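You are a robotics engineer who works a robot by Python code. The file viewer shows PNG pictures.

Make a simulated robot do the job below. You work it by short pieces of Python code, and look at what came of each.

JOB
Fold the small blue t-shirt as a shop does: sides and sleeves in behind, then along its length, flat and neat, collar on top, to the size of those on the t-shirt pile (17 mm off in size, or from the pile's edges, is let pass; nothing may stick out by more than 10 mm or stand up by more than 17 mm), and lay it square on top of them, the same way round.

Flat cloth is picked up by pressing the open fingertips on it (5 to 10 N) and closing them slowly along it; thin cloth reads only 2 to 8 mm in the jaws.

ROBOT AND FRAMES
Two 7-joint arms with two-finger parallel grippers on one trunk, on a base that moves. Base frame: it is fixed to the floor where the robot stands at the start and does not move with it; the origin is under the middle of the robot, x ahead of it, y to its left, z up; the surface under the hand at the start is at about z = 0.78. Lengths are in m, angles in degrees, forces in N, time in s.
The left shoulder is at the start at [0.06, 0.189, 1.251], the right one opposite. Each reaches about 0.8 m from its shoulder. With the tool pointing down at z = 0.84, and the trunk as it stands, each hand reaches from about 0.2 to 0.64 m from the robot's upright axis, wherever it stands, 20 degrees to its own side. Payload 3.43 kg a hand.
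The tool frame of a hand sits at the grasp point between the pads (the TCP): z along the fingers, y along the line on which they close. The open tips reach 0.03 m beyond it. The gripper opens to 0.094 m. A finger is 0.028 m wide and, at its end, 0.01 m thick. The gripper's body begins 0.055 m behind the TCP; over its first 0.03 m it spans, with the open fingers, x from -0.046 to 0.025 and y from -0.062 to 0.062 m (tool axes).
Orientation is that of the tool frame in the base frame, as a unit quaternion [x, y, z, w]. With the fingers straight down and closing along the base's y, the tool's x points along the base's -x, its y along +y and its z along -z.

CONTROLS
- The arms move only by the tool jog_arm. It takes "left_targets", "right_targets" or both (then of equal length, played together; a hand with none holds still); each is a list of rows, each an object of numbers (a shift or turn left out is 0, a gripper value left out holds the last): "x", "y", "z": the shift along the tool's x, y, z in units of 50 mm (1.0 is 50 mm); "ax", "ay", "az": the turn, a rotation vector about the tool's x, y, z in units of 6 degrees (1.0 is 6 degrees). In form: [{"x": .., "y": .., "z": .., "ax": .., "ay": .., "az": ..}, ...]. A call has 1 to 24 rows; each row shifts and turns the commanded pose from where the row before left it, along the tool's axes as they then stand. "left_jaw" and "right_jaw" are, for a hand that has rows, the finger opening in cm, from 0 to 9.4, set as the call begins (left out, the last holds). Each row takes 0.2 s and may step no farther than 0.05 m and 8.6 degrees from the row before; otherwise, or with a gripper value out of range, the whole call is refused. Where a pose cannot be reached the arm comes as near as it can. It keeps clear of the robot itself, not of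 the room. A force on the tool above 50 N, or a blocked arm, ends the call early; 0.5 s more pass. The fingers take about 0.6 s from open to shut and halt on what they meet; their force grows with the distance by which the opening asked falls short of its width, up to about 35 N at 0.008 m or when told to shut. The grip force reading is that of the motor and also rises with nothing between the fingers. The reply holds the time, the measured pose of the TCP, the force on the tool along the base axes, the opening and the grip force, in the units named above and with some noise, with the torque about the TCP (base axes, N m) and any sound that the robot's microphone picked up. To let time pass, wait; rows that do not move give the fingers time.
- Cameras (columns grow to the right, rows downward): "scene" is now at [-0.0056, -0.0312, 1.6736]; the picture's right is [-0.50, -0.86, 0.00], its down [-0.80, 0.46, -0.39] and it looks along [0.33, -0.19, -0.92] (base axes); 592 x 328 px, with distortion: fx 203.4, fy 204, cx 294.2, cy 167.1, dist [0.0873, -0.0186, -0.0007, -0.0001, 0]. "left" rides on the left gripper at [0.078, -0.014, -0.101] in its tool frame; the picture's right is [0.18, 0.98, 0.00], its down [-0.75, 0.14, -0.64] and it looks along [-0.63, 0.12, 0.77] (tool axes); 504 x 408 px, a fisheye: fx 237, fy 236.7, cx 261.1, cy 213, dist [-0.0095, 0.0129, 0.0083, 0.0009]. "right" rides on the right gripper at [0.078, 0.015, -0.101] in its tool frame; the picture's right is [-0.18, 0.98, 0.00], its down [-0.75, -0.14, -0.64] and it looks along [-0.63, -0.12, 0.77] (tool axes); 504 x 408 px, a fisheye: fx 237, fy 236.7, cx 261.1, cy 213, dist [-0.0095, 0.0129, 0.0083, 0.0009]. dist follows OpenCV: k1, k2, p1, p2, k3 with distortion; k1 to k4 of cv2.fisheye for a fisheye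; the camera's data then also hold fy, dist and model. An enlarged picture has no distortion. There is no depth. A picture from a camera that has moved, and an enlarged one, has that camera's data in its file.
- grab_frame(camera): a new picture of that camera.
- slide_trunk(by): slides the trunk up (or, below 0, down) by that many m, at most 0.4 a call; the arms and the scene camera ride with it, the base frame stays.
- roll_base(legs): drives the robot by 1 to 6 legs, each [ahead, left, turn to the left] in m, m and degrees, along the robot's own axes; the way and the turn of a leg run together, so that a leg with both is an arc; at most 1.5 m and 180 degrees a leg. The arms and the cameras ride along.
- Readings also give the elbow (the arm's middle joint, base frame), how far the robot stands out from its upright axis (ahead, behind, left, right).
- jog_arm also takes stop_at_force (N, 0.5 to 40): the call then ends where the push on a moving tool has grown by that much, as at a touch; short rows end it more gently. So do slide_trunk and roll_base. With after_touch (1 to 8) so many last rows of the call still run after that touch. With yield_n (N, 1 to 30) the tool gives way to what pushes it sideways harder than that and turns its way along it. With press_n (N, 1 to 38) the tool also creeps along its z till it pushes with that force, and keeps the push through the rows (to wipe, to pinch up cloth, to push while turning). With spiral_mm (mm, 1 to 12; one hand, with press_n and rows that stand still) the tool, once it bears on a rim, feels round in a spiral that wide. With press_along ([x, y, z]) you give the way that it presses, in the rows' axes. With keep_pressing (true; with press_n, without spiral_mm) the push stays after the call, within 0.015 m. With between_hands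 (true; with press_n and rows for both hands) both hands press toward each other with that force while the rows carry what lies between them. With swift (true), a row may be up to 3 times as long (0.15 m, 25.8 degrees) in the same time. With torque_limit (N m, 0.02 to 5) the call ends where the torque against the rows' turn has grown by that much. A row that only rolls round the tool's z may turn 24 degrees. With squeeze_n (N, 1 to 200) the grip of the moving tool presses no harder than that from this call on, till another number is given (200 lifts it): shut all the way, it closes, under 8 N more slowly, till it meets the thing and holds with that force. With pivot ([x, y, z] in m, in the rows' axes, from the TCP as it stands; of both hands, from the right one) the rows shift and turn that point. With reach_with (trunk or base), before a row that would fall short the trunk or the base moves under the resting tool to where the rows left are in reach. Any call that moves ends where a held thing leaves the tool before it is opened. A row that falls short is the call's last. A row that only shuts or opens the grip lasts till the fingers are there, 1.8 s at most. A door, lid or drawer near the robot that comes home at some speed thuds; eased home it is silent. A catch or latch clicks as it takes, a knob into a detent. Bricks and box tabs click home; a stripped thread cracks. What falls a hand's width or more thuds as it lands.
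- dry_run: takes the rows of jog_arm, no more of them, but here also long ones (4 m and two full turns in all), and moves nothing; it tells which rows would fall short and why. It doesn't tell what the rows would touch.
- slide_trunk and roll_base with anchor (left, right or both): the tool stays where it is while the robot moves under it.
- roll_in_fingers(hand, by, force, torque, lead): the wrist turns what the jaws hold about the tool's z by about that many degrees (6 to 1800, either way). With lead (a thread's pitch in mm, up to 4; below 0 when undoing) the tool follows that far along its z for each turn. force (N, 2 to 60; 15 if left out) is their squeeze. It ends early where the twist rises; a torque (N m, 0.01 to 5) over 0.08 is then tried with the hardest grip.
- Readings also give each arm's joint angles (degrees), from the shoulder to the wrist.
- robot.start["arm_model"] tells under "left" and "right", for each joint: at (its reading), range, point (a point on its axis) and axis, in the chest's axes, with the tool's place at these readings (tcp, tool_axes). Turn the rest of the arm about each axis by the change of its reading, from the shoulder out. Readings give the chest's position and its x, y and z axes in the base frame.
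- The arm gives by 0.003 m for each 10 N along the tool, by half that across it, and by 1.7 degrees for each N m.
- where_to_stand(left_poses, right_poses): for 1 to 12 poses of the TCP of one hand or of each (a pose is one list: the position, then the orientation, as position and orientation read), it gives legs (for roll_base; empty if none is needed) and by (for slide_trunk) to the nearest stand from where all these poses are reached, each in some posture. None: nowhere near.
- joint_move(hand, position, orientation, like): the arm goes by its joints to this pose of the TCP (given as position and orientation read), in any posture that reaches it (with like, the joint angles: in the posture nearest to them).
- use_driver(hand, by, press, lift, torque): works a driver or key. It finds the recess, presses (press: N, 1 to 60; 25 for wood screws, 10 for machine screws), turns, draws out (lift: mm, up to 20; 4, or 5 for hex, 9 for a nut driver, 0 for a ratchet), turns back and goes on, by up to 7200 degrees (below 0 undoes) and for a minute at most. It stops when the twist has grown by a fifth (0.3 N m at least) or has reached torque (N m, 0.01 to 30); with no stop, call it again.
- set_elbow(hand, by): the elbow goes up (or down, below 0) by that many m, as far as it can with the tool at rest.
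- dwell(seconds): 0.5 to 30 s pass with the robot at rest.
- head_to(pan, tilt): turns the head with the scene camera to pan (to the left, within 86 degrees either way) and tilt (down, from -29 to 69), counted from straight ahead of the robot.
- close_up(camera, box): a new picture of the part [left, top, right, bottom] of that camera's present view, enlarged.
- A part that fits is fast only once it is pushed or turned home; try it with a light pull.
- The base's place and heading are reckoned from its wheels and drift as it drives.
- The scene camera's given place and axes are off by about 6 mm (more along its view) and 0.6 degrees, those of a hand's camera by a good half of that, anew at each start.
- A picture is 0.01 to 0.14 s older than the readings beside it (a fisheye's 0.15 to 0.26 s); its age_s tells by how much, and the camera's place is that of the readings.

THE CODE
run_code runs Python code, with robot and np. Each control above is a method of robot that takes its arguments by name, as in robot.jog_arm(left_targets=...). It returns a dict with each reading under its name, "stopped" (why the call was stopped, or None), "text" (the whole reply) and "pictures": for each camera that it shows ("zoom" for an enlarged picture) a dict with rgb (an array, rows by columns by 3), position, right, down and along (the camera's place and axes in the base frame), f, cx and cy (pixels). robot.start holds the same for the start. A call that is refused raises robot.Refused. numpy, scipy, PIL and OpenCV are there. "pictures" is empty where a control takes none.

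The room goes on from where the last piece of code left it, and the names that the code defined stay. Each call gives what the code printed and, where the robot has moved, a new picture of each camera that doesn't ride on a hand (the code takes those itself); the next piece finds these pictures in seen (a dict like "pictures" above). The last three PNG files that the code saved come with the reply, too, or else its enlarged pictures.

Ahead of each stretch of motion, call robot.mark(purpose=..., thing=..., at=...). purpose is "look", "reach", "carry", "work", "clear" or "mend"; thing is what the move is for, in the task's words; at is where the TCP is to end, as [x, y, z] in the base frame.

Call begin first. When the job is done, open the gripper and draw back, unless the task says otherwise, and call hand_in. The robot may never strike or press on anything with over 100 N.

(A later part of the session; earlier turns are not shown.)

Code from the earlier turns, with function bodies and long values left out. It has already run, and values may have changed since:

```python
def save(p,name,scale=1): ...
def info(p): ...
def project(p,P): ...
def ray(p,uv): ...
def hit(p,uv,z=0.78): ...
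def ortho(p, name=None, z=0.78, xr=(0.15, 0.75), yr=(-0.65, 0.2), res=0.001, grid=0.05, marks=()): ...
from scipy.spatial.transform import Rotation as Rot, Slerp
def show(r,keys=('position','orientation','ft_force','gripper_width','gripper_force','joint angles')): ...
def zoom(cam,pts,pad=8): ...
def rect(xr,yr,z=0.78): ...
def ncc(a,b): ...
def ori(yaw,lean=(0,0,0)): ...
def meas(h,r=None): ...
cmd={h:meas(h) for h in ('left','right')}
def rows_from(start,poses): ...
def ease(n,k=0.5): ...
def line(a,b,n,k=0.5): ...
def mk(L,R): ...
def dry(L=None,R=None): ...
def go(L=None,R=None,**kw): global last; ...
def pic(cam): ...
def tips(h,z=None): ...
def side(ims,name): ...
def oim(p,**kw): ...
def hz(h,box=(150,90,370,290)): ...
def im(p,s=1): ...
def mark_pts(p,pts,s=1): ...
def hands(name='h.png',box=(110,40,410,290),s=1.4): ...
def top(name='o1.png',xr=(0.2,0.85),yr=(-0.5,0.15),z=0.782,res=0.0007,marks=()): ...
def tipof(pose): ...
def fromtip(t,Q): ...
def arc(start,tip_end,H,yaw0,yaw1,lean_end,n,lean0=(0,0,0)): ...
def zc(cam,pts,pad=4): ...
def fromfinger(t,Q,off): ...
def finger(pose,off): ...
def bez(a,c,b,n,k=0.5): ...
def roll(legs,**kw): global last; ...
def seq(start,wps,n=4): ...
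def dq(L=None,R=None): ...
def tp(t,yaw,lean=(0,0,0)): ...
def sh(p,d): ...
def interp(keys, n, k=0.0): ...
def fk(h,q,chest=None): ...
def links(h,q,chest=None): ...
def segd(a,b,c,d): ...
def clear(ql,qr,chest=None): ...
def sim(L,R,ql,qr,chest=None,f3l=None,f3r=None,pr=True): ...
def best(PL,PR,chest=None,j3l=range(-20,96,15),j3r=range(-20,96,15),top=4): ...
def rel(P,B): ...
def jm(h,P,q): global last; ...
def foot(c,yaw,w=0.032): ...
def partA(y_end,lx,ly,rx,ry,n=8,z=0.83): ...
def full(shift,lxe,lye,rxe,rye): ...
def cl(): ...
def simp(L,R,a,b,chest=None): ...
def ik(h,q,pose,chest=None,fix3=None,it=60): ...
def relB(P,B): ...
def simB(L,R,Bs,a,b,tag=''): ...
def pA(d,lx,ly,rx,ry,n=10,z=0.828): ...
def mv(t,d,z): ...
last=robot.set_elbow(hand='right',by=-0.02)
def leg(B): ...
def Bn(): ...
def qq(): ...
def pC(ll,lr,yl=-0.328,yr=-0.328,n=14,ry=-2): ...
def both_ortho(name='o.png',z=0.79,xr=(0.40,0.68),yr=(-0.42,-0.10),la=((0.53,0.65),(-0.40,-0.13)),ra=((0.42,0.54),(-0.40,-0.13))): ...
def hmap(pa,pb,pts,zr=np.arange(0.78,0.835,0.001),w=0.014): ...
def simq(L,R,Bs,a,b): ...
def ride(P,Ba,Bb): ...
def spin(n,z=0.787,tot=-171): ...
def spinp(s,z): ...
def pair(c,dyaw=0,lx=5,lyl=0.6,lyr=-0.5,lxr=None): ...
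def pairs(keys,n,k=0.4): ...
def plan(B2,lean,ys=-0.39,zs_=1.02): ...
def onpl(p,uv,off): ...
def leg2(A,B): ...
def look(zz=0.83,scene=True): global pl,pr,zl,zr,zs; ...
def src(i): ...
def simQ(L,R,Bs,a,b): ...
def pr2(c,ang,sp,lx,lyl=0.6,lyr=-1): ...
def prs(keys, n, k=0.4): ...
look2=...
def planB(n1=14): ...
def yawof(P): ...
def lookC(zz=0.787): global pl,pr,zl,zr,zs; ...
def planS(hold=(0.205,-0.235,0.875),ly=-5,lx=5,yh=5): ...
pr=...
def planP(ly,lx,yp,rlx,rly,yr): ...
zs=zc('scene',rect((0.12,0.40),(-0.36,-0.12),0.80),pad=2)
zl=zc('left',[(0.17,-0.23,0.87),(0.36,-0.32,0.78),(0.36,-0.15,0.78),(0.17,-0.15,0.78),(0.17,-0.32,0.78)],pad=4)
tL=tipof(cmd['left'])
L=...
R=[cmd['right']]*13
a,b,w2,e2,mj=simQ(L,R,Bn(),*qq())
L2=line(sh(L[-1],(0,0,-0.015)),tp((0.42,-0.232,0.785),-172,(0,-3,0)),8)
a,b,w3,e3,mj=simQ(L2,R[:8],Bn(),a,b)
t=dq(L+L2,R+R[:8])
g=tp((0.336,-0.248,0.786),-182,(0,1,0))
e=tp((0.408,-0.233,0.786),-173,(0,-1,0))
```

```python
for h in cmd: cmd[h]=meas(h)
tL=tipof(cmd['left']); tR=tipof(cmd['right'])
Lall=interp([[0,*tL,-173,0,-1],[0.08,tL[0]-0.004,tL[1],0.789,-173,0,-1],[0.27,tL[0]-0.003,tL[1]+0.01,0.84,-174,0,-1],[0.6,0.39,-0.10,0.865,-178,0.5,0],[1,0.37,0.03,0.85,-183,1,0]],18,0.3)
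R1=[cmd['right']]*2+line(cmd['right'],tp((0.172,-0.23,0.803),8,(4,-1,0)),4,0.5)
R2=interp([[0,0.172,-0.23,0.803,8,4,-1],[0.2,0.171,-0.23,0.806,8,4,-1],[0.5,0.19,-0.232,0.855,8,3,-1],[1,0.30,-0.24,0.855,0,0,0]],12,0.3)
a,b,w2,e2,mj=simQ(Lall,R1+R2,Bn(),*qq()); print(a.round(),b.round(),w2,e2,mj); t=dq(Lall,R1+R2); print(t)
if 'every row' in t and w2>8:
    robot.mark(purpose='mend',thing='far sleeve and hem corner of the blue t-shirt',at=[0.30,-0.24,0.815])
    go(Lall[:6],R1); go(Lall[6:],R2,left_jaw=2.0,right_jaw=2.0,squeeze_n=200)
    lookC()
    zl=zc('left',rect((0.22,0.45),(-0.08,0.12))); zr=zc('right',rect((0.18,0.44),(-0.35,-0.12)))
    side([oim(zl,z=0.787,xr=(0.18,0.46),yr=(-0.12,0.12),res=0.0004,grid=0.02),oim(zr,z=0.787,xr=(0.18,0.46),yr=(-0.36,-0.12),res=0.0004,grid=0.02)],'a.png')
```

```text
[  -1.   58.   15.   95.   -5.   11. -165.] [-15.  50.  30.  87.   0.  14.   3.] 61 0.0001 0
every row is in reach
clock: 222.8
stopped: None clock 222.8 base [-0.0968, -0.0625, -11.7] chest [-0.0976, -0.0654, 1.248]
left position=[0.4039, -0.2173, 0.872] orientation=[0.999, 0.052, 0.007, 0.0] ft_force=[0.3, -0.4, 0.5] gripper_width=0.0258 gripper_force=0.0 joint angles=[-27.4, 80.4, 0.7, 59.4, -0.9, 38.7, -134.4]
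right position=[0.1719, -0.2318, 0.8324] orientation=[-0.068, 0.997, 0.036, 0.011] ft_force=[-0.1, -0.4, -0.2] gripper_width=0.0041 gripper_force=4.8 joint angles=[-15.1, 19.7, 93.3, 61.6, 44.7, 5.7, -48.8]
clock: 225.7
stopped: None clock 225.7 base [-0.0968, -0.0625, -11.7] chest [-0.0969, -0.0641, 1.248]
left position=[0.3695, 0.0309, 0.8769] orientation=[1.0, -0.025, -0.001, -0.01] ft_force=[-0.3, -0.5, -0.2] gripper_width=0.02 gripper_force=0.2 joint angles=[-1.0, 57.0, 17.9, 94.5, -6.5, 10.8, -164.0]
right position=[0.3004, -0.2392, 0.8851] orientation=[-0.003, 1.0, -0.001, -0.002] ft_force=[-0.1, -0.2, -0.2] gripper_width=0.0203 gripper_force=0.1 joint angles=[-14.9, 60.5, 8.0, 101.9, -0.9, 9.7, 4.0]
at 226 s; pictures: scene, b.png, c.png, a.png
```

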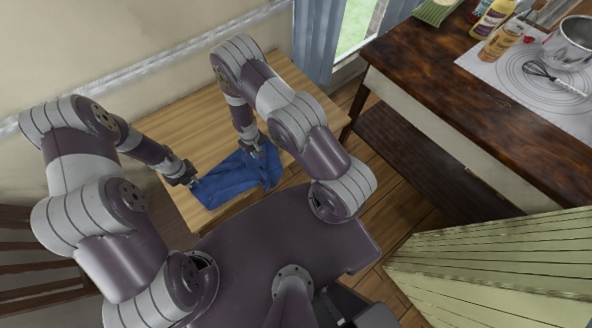

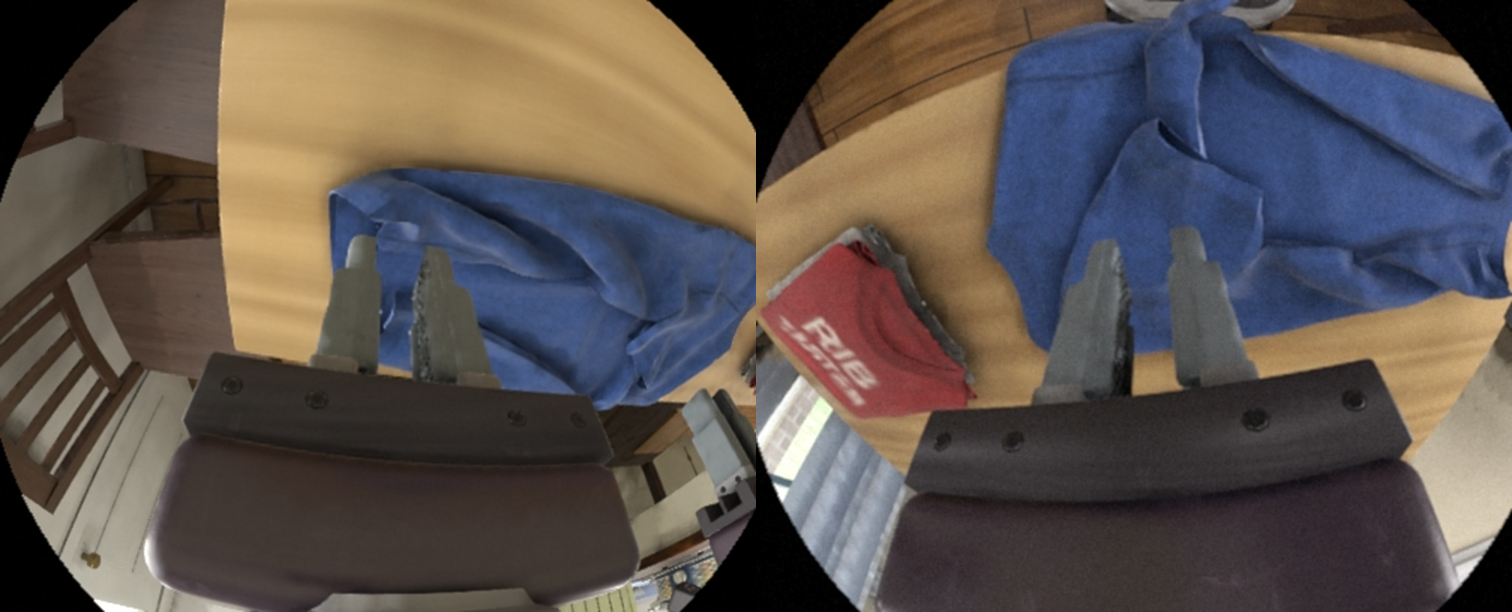

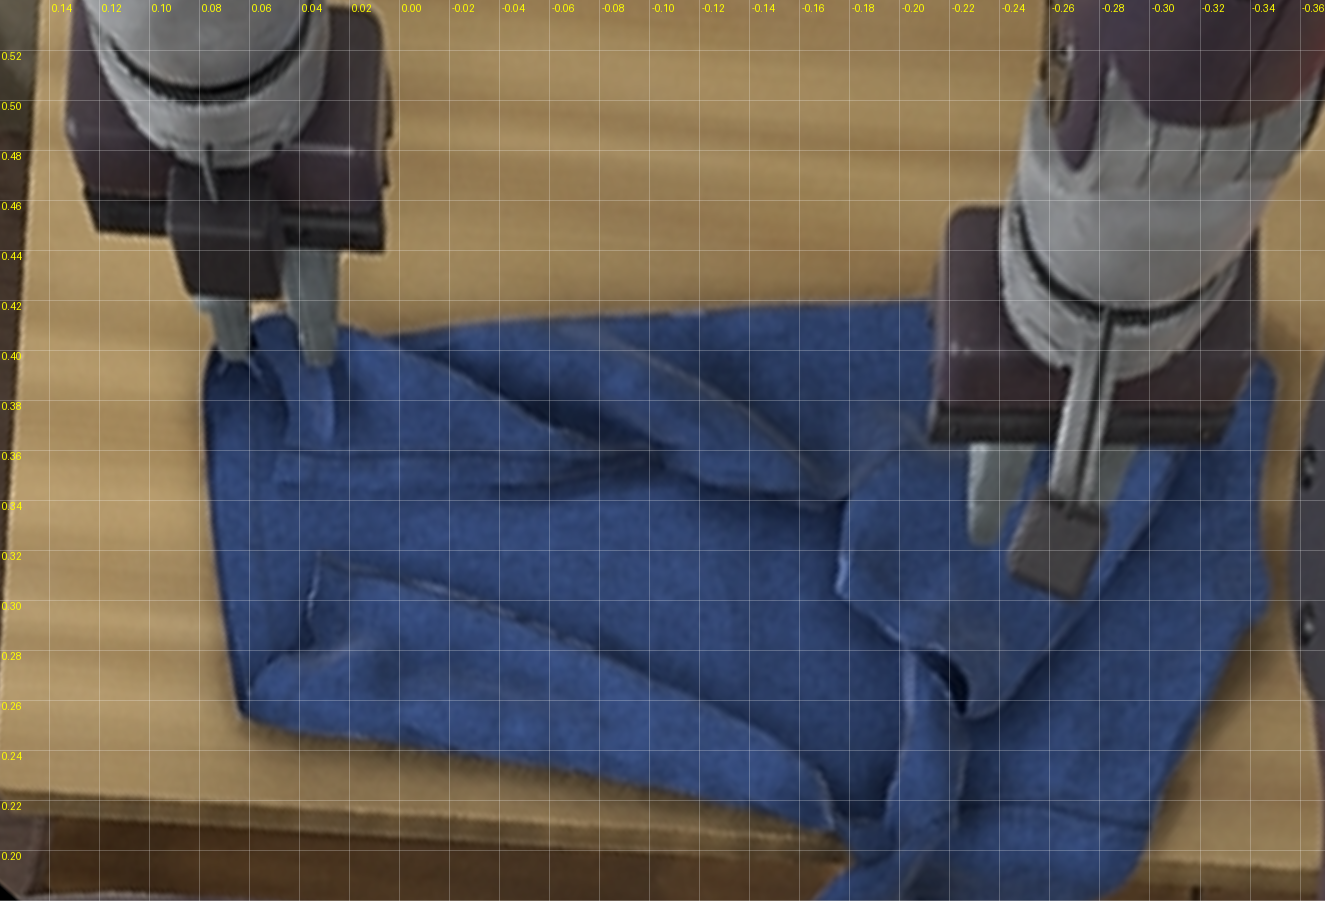

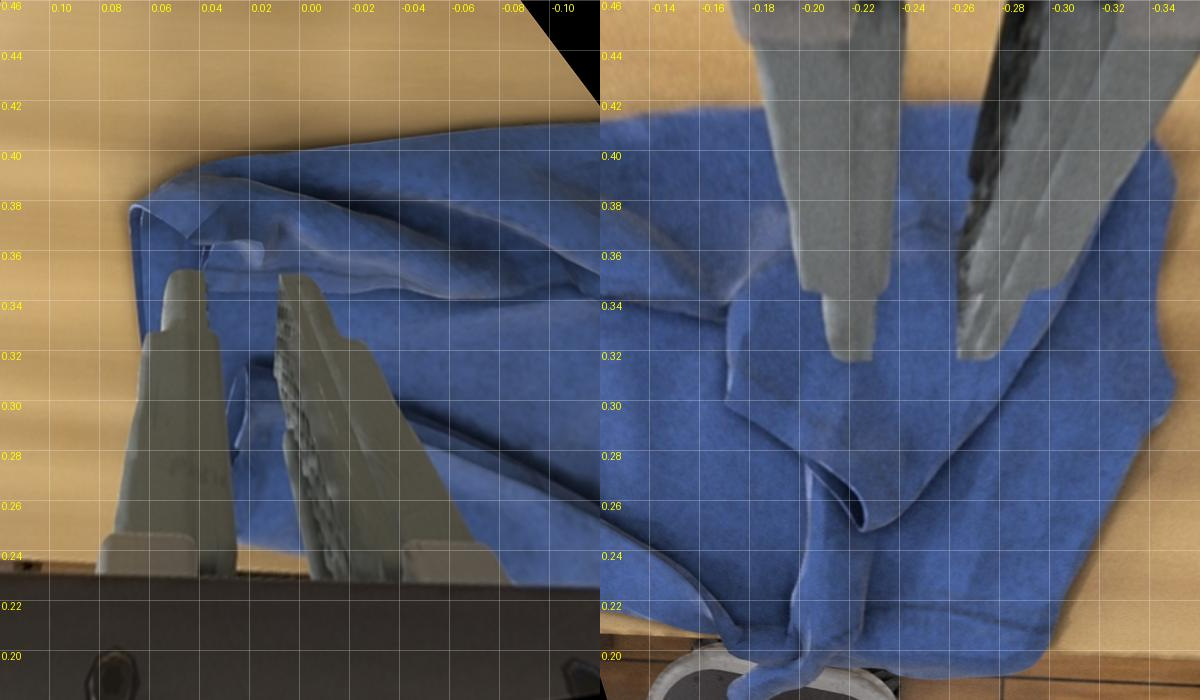

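```python
def cam_at(p,P0,P1):
    Q=P1[1]*P0[1].inv(); q=dict(p); q['position']=P1[0]+Q.apply(p['position']-P0[0])
    for k in ('right','down','along'): q[k]=Q.apply(p[k])
    return q
pq=cam_at(pr,meas('right'),(np.array([0.1724,-0.2302,0.8694]),Rot.from_quat([-0.068,0.997,0.036,0.012])))
for nm,uv in (('table left leg',(1290,137)),('chair leg',(1305,88)),('table right leg',(875,198))):
    print(nm,hit(pq,((uv[0]-756)/1.5,uv[1]/1.5),0.0).round(3))
B=Bn(); Ba=np.array([-0.097,-0.165,-3,B[3]]); Bb=Ba+[0.225,0,0,0]
Ls=ride(cmd['left'],B,Ba); Rs=ride(cmd['right'],B,Ba); print(tipof(Ls),tipof(Rs))
gL=tp((0.367,0.018,0.787),-90,(0,0,0)); gR=tp((0.292,-0.235,0.787),90,(0,0,0))
L=line(Ls,sh(gL,(0,0,0.05)),12)+line(sh(gL,(0,0,0.05)),gL,3); R=line(Rs,sh(gR,(0,0,0.05)),12)+line(sh(gR,(0,0,0.05)),gR,3)
a,b,w2,e2,mj=simQ(L,R,Ba,*qq()); print(a.round(),b.round(),w2,e2,mj)
oL=tp((0.365,0.05,0.822),-90,(0,0,0)); oR=tp((0.46,-0.25,0.84),90,(0,0,0))
a,b,w2,e2,mj=simQ(line(gL,oL,8),line(gR,oR,8),Ba,a,b); print(a.round(),b.round(),w2,e2,mj)
oL2=ride(oL,Ba,Bb); oR2=ride(oR,Ba,Bb)
fL=tp((0.485,0.05,0.795),-90,(0,0,0)); fR=tp((0.437,-0.25,0.795),90,(0,0,0))
a,b,w2,e2,mj=simQ(line(oL2,fL,8),line(oR2,fR,8),Bb,a,b); print(a.round(),b.round(),w2,e2,mj)
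```

```text
table left leg [0.286 0.238 0.   ]
chair leg [0.135 0.272 0.   ]
table right leg [ 0.319 -1.051  0.   ]
[ 0.35029415 -0.00135905  0.85      ] [ 0.32194    -0.27884066  0.855     ]
[  3.  69.  18.  82.  -0.  11. -89.] [-23.  71.  11.  95.   1.   3. -72.] 131 0.0001 10
[  7.  63.  18.  87.  -0.  12. -94.] [-15.  85.  -6.  62.   0.  40. -78.] 137 0.0001 15
[  9.  59.  29. 101.   0.  -8. -96.] [-25.  65.  18. 110.  -0. -12. -68.] 150 0.0001 20
at 226 s; pictures: none, as the robot has not moved
```

```python
A=np.array(last['robot x, y, heading']); off=A[:2]-B[:2]
roll([leg([Ba[0]+off[0],Ba[1]+off[1],Ba[2]])])
hL=sh(gL,(0,0,0.045)); hR=sh(gR,(0,0,0.04))
L=line(cmd['left'],hL,10); R=line(cmd['right'],hR,10)
def rows_ok(L,R):
    try: return dq(L,R)
    except robot.Refused as e: return 'refused '+str(e)
L=line(cmd['left'],hL,14); R=line(cmd['right'],hR,14)
t=rows_ok(L,R); print(t)
if 'every row' in t:
    go(L,R)
    zl=zc('left',rect((0.28,0.43),(-0.06,0.10))); zr=zc('right',rect((0.20,0.40),(-0.32,-0.15)))
    side([oim(zl,z=0.787,xr=(0.24,0.44),yr=(-0.10,0.10),res=0.0003,grid=0.02,marks=foot((0.367,0.018),-90,0.022)),oim(zr,z=0.787,xr=(0.2,0.40),yr=(-0.34,-0.14),res=0.0003,grid=0.02,marks=foot((0.292,-0.235),90,0.02))],'a.png')
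    side([im(pic('left'),1.5),im(pic('right'),1.5)],'b.png')
```

```text
clock: 227.5
stopped: None clock 227.5 base [-0.1001, -0.1589, -3.1] chest [-0.097, -0.1621, 1.2481]
left position=[0.3508, 0.001, 0.8769] orientation=[0.999, 0.049, -0.001, -0.009] ft_force=[0.1, 0.1, 0.3] gripper_width=0.02 gripper_force=0.1 joint angles=[-0.9, 57.2, 17.7, 94.4, -5.4, 10.9, -165.2]
right position=[0.3219, -0.2766, 0.8853] orientation=[-0.073, 0.997, -0.002, 0.002] ft_force=[0.1, -0.1, 0.2] gripper_width=0.0203 gripper_force=0.1 joint angles=[-14.9, 60.3, 8.2, 102.1, -1.2, 9.0, 4.7]
every row is in reach
clock: 230.7
stopped: None clock 230.7 base [-0.1001, -0.1587, -3.1] chest [-0.0972, -0.1618, 1.2481]
left position=[0.3668, 0.0176, 0.8624] orientation=[0.706, 0.708, 0.001, -0.001] ft_force=[0.3, -0.1, 0.5] gripper_width=0.02 gripper_force=0.0 joint angles=[2.0, 60.0, 18.8, 88.3, -0.9, 12.8, -88.0]
right position=[0.2918, -0.2341, 0.8572] orientation=[0.708, -0.706, 0.001, 0.001] ft_force=[-0.3, -0.6, -0.2] gripper_width=0.0203 gripper_force=0.1 joint angles=[-22.4, 62.9, 11.6, 100.9, -1.0, 4.5, -69.8]
at 231 s; pictures: scene, a.png, b.png
```

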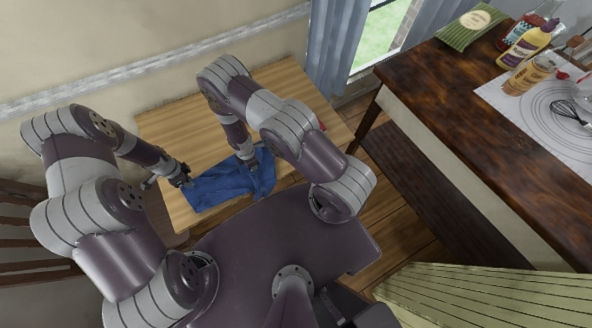

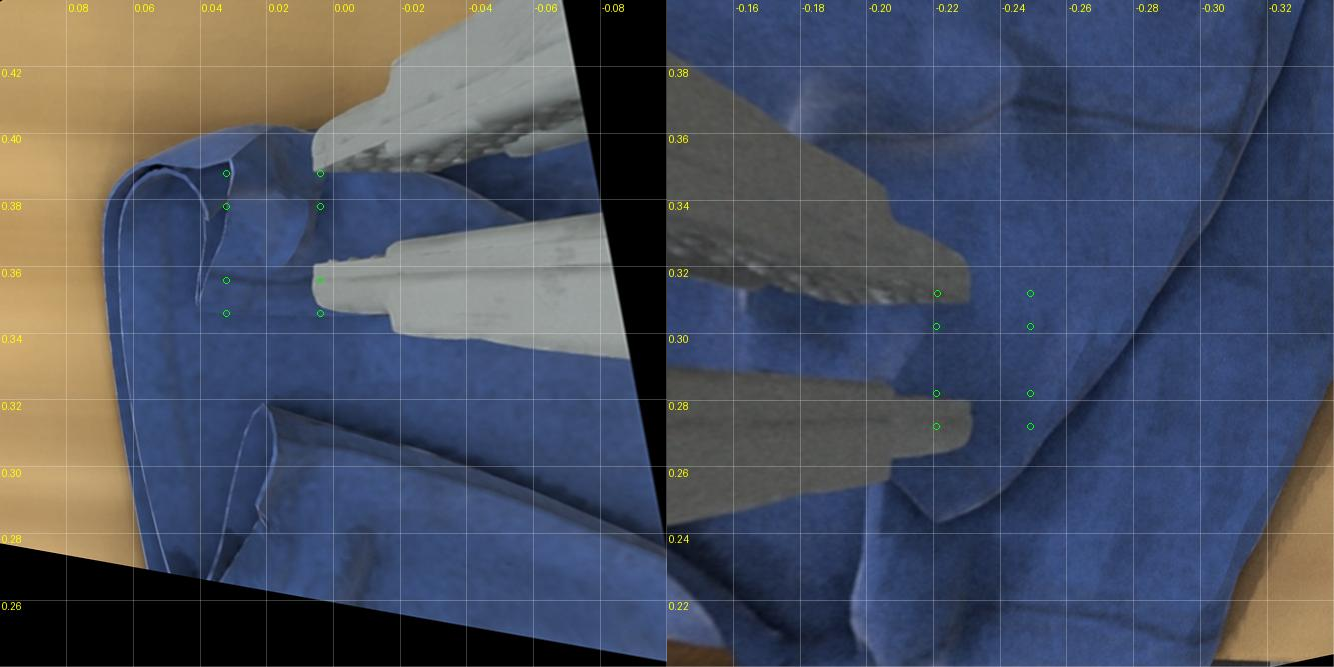

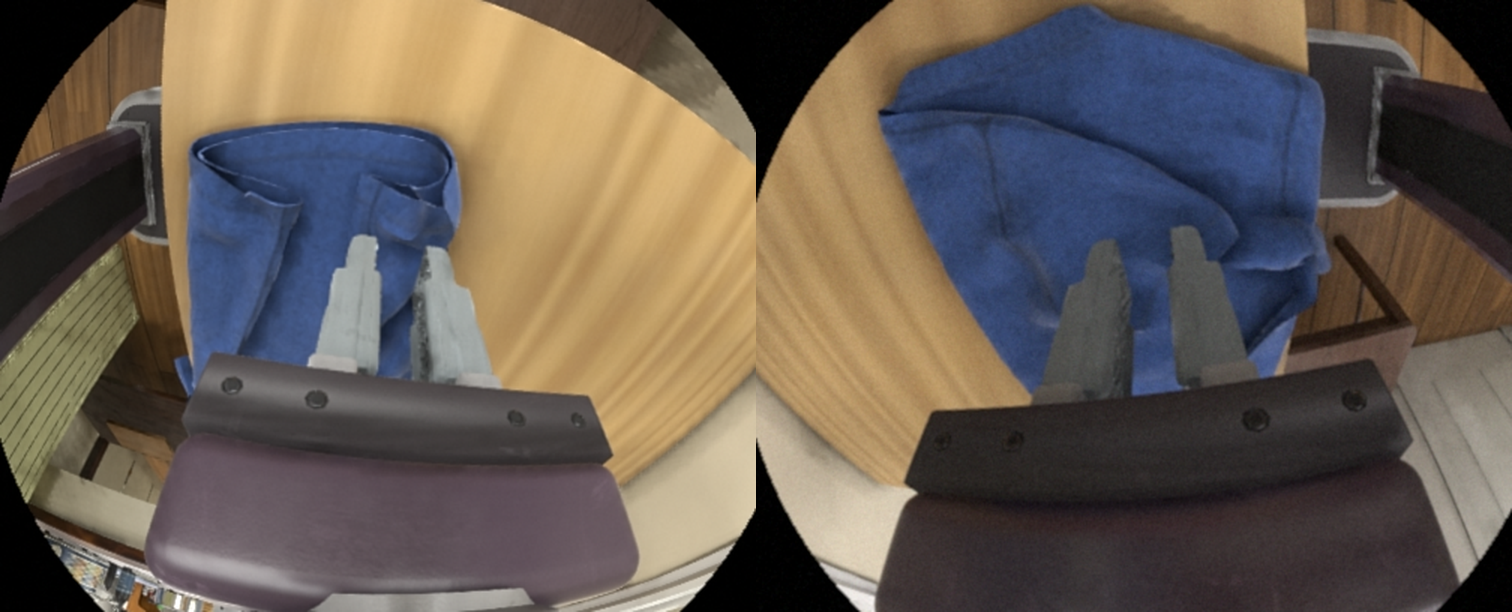

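```python
gL=tp((0.369,0.018,0.786),-90,(0,0,0)); gR=tp((0.292,-0.234,0.786),90,(0,0,0))
go(line(cmd['left'],gL,4,0.8),line(cmd['right'],gR,4,0.8))
go([cmd['left']]*4,[cmd['right']]*4,press_n=5)
print(last['left_ft_force'],last['right_ft_force'])
if min(last['left_ft_force'][2],last['right_ft_force'][2])>2.5:
    go([cmd['left']]*5,[cmd['right']]*5,press_n=5,left_jaw=0,right_jaw=0,squeeze_n=9)
    tL=tipof(cmd['left']); tR=tipof(cmd['right'])
    L=interp([[0,*tL,-90,0,0],[0.5,tL[0],tL[1]+0.002,0.80,-90,0,0],[1,tL[0],tL[1]+0.01,0.812,-90,0,0]],6,0.4)
    R=interp([[0,*tR,90,0,0],[0.5,tR[0]+0.004,tR[1],0.803,90,0,0],[1,tR[0]+0.025,tR[1]-0.002,0.825,90,0,0]],6,0.4)
    go(L,R,left_jaw=0,right_jaw=0,squeeze_n=22)
    side([im(pic('left'),1.5),im(pic('right'),1.5)],'b.png')
    side([im(hz('left',(150,70,350,240)),1.4),im(hz('right',(180,70,380,240)),1.4)],'a.png')
```

```text
clock: 232.0
stopped: None clock 232.0 base [-0.1001, -0.1587, -3.1] chest [-0.0974, -0.1618, 1.2482]
left position=[0.3682, 0.0178, 0.8158] orientation=[0.707, 0.707, 0.001, -0.001] ft_force=[0.1, -0.5, 1.7] gripper_width=0.02 gripper_force=0.0 joint angles=[2.1, 68.4, 18.8, 81.3, -1.0, 11.5, -88.1]
right position=[0.2919, -0.2333, 0.8166] orientation=[0.708, -0.707, 0.0, 0.0] ft_force=[-0.3, -0.3, -0.6] gripper_width=0.0203 gripper_force=0.0 joint angles=[-22.5, 69.8, 12.2, 94.9, -1.2, 3.0, -69.4]
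clock: 233.0
stopped: None clock 233.0 base [-0.1001, -0.1587, -3.1] chest [-0.0977, -0.1619, 1.2483]
left position=[0.3683, 0.0177, 0.8148] orientation=[0.707, 0.707, 0.002, 0.0] ft_force=[0.2, -0.2, 3.7] gripper_width=0.02 gripper_force=0.1 joint angles=[2.1, 68.6, 18.8, 81.1, -1.0, 11.3, -88.1]
right position=[0.2918, -0.2337, 0.8129] orientation=[0.708, -0.707, 0.001, -0.001] ft_force=[0.7, 0.0, 3.5] gripper_width=0.02 gripper_force=0.1 joint angles=[-22.5, 70.5, 12.2, 94.3, -1.0, 2.8, -69.6]
[0.2, -0.2, 3.7] [0.7, 0.0, 3.5]
clock: 235.4
stopped: None clock 235.4 base [-0.1001, -0.1587, -3.1] chest [-0.0979, -0.162, 1.2482]
left position=[0.3687, 0.0179, 0.8143] orientation=[0.707, 0.707, 0.001, 0.003] ft_force=[0.2, -0.1, 5.5] gripper_width=0.0029 gripper_force=10.6 joint angles=[2.2, 68.7, 18.8, 81.0, 0.3, 11.2, -89.5]
right position=[0.292, -0.2334, 0.8123] orientation=[0.708, -0.707, 0.0, 0.0] ft_force=[0.3, -0.9, 5.2] gripper_width=0.0 gripper_force=27.5 joint angles=[-22.5, 70.6, 12.2, 94.0, -1.1, 3.0, -69.5]
clock: 237.1
stopped: None clock 237.1 base [-0.1001, -0.1587, -3.1] chest [-0.0968, -0.1618, 1.2479]
left position=[0.3689, 0.0283, 0.8403] orientation=[0.707, 0.708, -0.001, -0.002] ft_force=[0.0, -0.6, -0.2] gripper_width=0.0026 gripper_force=21.7 joint angles=[3.6, 63.9, 19.0, 84.5, -0.7, 12.6, -89.9]
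right position=[0.3169, -0.2355, 0.8534] orientation=[0.708, -0.707, 0.0, 0.001] ft_force=[0.0, 0.0, -0.6] gripper_width=0.0 gripper_force=27.1 joint angles=[-21.0, 65.2, 10.3, 95.5, -0.4, 9.0, -71.7]
at 237 s; pictures: scene, b.png, a.png
```

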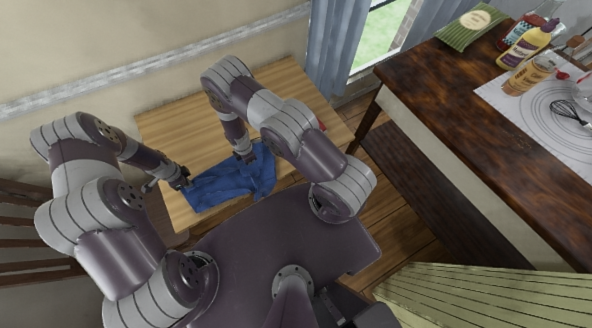

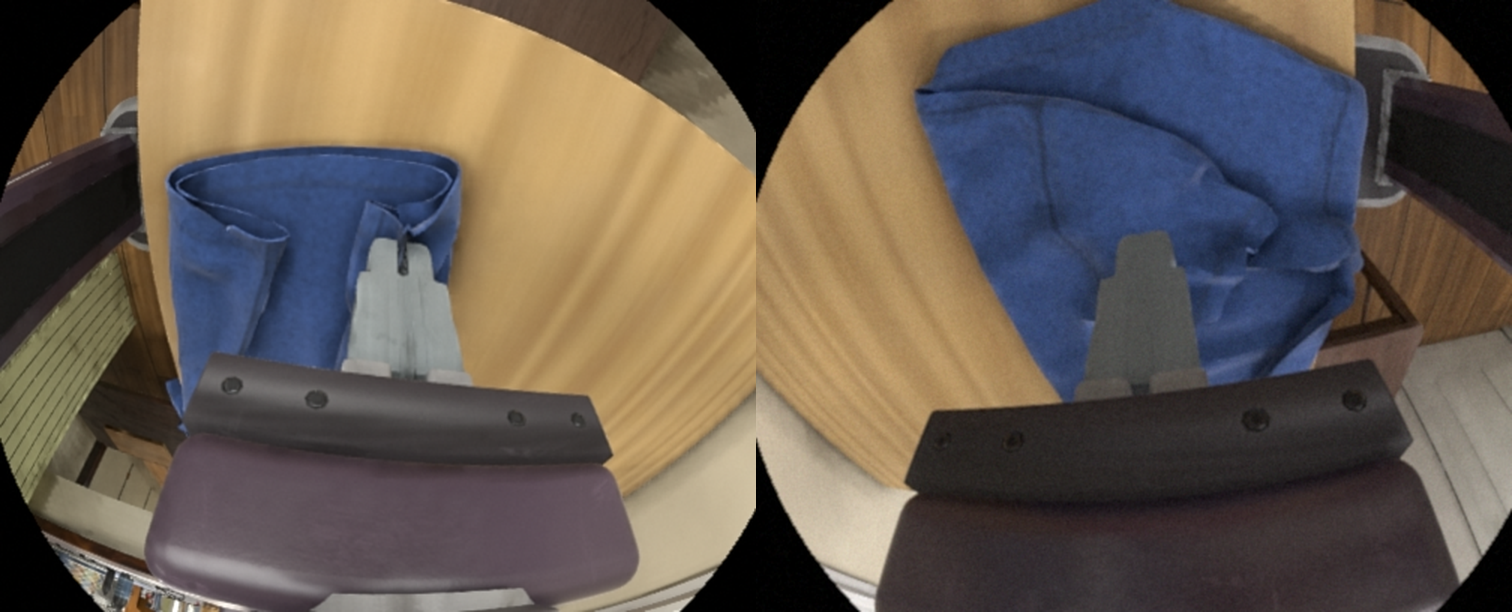

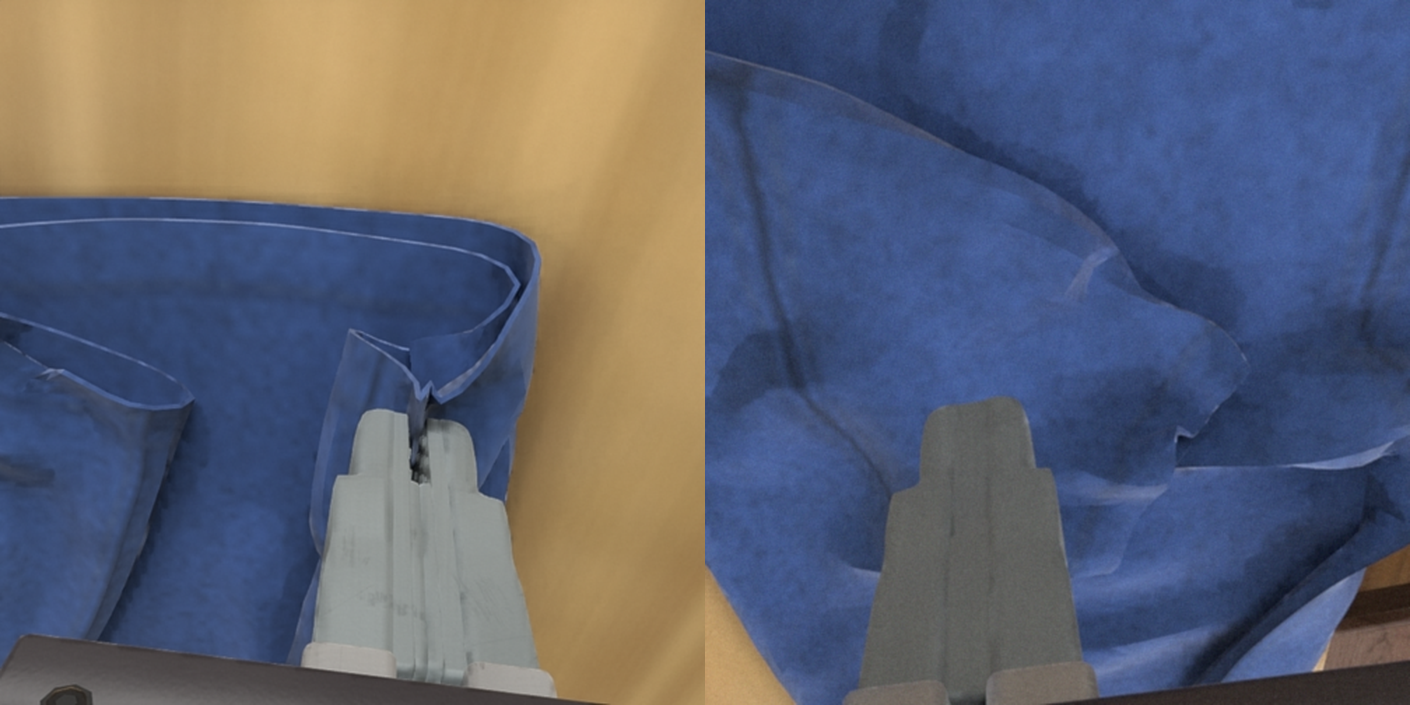

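```python
gR=tp((0.298,-0.234,0.786),90,(0,0,0))
go(None,[cmd['right']]+bez(cmd['right'],(0.299,-0.234,0.85),gR,5,0.7),right_jaw=3.0,squeeze_n=200)
go(None,[cmd['right']]*4,press_n=7)
if last['right_ft_force'][2]>4:
    go(None,[cmd['right']]*7,press_n=7,right_jaw=0,squeeze_n=7)
side([im(hz('right',(190,90,370,240)),1.4)],'a.png')
```

```text
clock: 238.9
stopped: None clock 238.9 base [-0.1001, -0.1587, -3.1] chest [-0.0968, -0.1618, 1.248]
left position=[0.369, 0.0281, 0.8402] orientation=[0.707, 0.708, -0.001, -0.002] ft_force=[0.1, -0.8, -0.1] gripper_width=0.0026 gripper_force=21.8 joint angles=[3.6, 64.0, 19.0, 84.5, -0.7, 12.6, -89.8]
right position=[0.2985, -0.2341, 0.8142] orientation=[0.708, -0.706, -0.001, 0.002] ft_force=[0.0, -0.4, 0.8] gripper_width=0.0299 gripper_force=0.1 joint angles=[-22.1, 70.3, 12.4, 92.8, -0.6, 4.5, -70.3]
clock: 240.2
stopped: None clock 240.2 base [-0.1001, -0.1587, -3.1] chest [-0.0977, -0.1616, 1.2481]
left position=[0.3687, 0.0279, 0.8403] orientation=[0.707, 0.708, -0.001, -0.002] ft_force=[0.1, -0.5, -0.2] gripper_width=0.0026 gripper_force=21.5 joint angles=[3.6, 64.0, 18.9, 84.4, -0.7, 12.7, -89.8]
right position=[0.2986, -0.2341, 0.8122] orientation=[0.708, -0.706, 0.0, 0.001] ft_force=[-0.7, -0.2, 7.4] gripper_width=0.0299 gripper_force=0.1 joint angles=[-22.0, 70.8, 12.4, 92.4, -0.6, 4.5, -70.4]
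clock: 243.5
stopped: None clock 243.5 base [-0.1001, -0.1587, -3.1] chest [-0.0977, -0.1615, 1.2481]
left position=[0.3688, 0.0279, 0.8404] orientation=[0.707, 0.708, -0.001, -0.002] ft_force=[0.1, -0.5, -0.3] gripper_width=0.0026 gripper_force=21.7 joint angles=[3.6, 64.0, 18.9, 84.4, -0.7, 12.7, -89.8]
right position=[0.2984, -0.2338, 0.8122] orientation=[0.708, -0.706, 0.001, 0.001] ft_force=[-0.8, 0.1, 7.4] gripper_width=0.0029 gripper_force=8.7 joint angles=[-22.1, 70.7, 12.6, 92.4, -1.0, 4.3, -70.0]
at 244 s; pictures: scene, a.png
```

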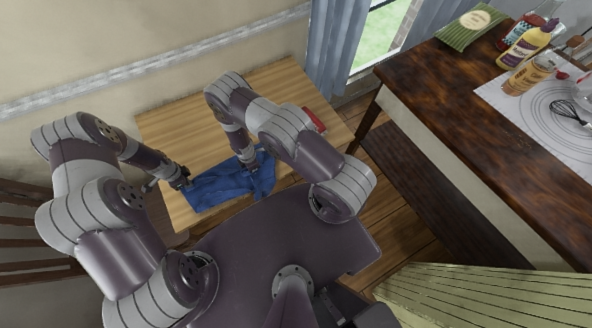

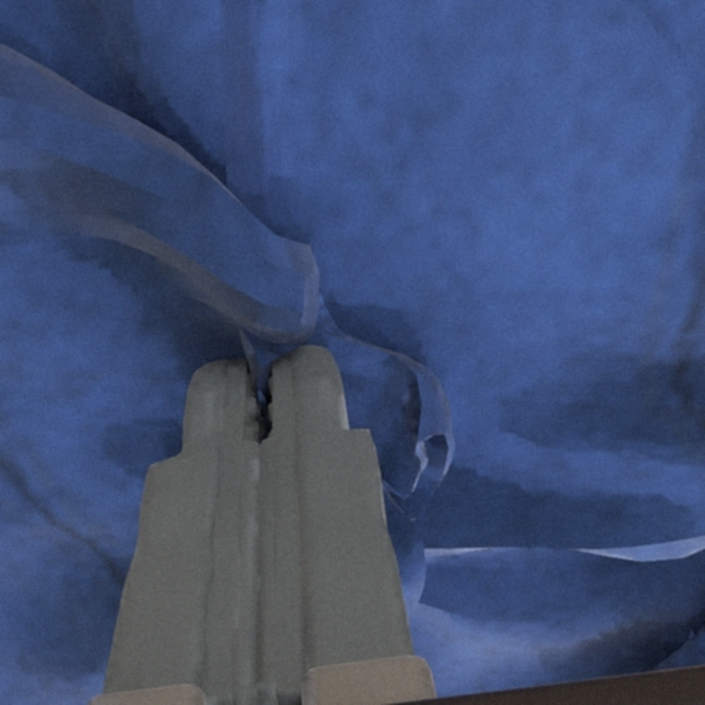

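```python
tR=tipof(cmd['right'])
R=interp([[0,*tR,90,0,0],[0.45,tR[0]+0.004,tR[1],0.805,90,0,0],[1,tR[0]+0.035,tR[1]-0.003,0.833,90,0,0]],7,0.4)
robot.mark(purpose='mend',thing='far side of the blue t-shirt, opening it flat',at=[0.685,-0.25,0.83])
go(None,R,right_jaw=0,squeeze_n=22)
side([im(pic('left'),1.5),im(pic('right'),1.5)],'b.png')
side([im(hz('right',(130,30,400,260)),1.6)],'a.png')
```

```text
clock: 245.4
stopped: None clock 245.4 base [-0.1001, -0.1587, -3.1] chest [-0.0968, -0.1619, 1.2478]
left position=[0.3689, 0.0278, 0.8402] orientation=[0.707, 0.708, -0.001, -0.002] ft_force=[0.1, -0.6, 0.0] gripper_width=0.0026 gripper_force=21.4 joint angles=[3.6, 63.9, 19.0, 84.5, -0.7, 12.6, -89.8]
right position=[0.3328, -0.2382, 0.8611] orientation=[-0.706, 0.708, 0.001, 0.001] ft_force=[-0.1, 0.5, -0.4] gripper_width=0.0023 gripper_force=19.4 joint angles=[-19.8, 64.8, 10.0, 93.0, 0.3, 12.0, -73.2]
at 246 s; pictures: scene, b.png, a.png
```

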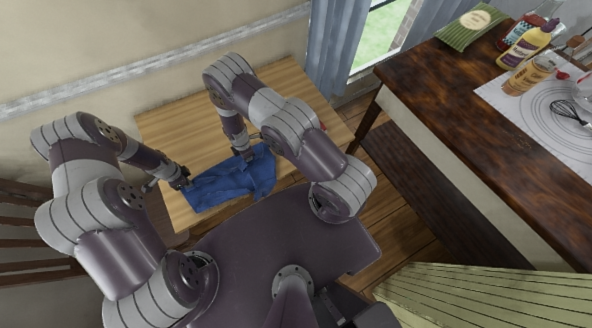

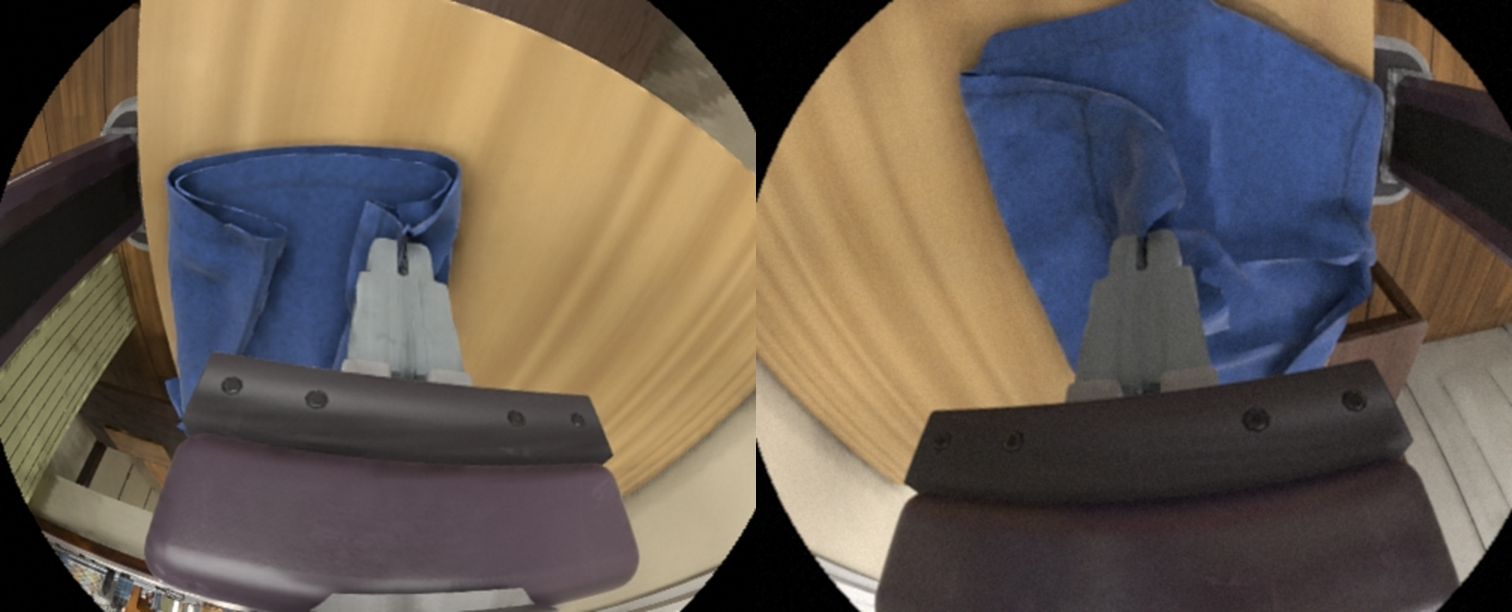

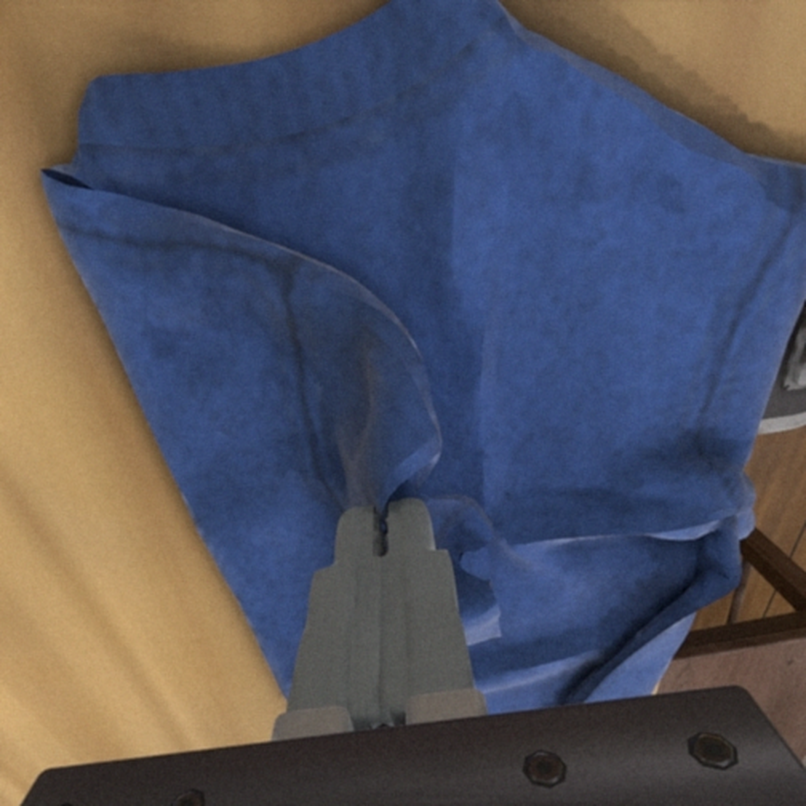

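```python
tL=tipof(cmd['left']); tR=tipof(cmd['right'])
L=interp([[0,*tL,-90,0,0],[1,0.370,0.05,0.822,-90,0,0]],9,0.4)
R=interp([[0,*tR,90,0,0],[0.5,0.39,-0.245,0.855,90,0,0],[1,0.455,-0.25,0.838,90,0,0]],9,0.4)
t=dq(L,R); print(t)
if 'every row' in t:
    go(L,R)
    x,y,hd=last['robot x, y, heading']
    roll([leg([x+0.225,y,hd])])
    side([im(pic('left'),1.5),im(pic('right'),1.5)],'b.png')
    zs=zc('scene',rect((0.30,0.72),(-0.38,0.12))); ortho(zs,'c.png',z=0.785,xr=(0.25,0.75),yr=(-0.40,0.14),res=0.0005,grid=0.02)
    kw=dict(z=0.785,xr=(0.15,0.72),yr=(-0.40,0.14),res=0.0008,grid=0.05)
    side([oim(pic('left'),**kw),oim(pic('right'),**kw)],'a.png')
```

```text
every row is in reach
clock: 248.1
stopped: None clock 248.1 base [-0.1001, -0.1587, -3.1] chest [-0.0965, -0.1619, 1.2479]
left position=[0.3696, 0.0499, 0.8506] orientation=[0.707, 0.708, -0.001, -0.002] ft_force=[0.5, -1.7, 0.0] gripper_width=0.0026 gripper_force=21.9 joint angles=[6.8, 62.2, 18.9, 85.6, -0.5, 13.2, -93.2]
right position=[0.4548, -0.2515, 0.8655] orientation=[-0.706, 0.708, 0.001, 0.001] ft_force=[-0.7, 0.9, -0.2] gripper_width=0.0023 gripper_force=20.0 joint angles=[-14.5, 81.4, -1.3, 62.3, 0.1, 37.5, -78.3]
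clock: 250.6
stopped: None clock 250.6 base [0.1327, -0.1604, -2.7] chest [0.1362, -0.1612, 1.2481]
left position=[0.6007, 0.054, 0.8505] orientation=[0.704, 0.71, -0.001, -0.002] ft_force=[0.4, -1.5, 0.6] gripper_width=0.0026 gripper_force=21.7 joint angles=[6.7, 62.2, 19.0, 85.6, -0.5, 13.2, -93.2]
right position=[0.6879, -0.246, 0.8657] orientation=[0.708, -0.706, -0.001, -0.001] ft_force=[-0.2, 0.7, -0.3] gripper_width=0.0023 gripper_force=19.5 joint angles=[-14.5, 81.3, -1.3, 62.4, 0.1, 37.3, -78.3]
at 251 s; pictures: scene, b.png, c.png, a.png
```

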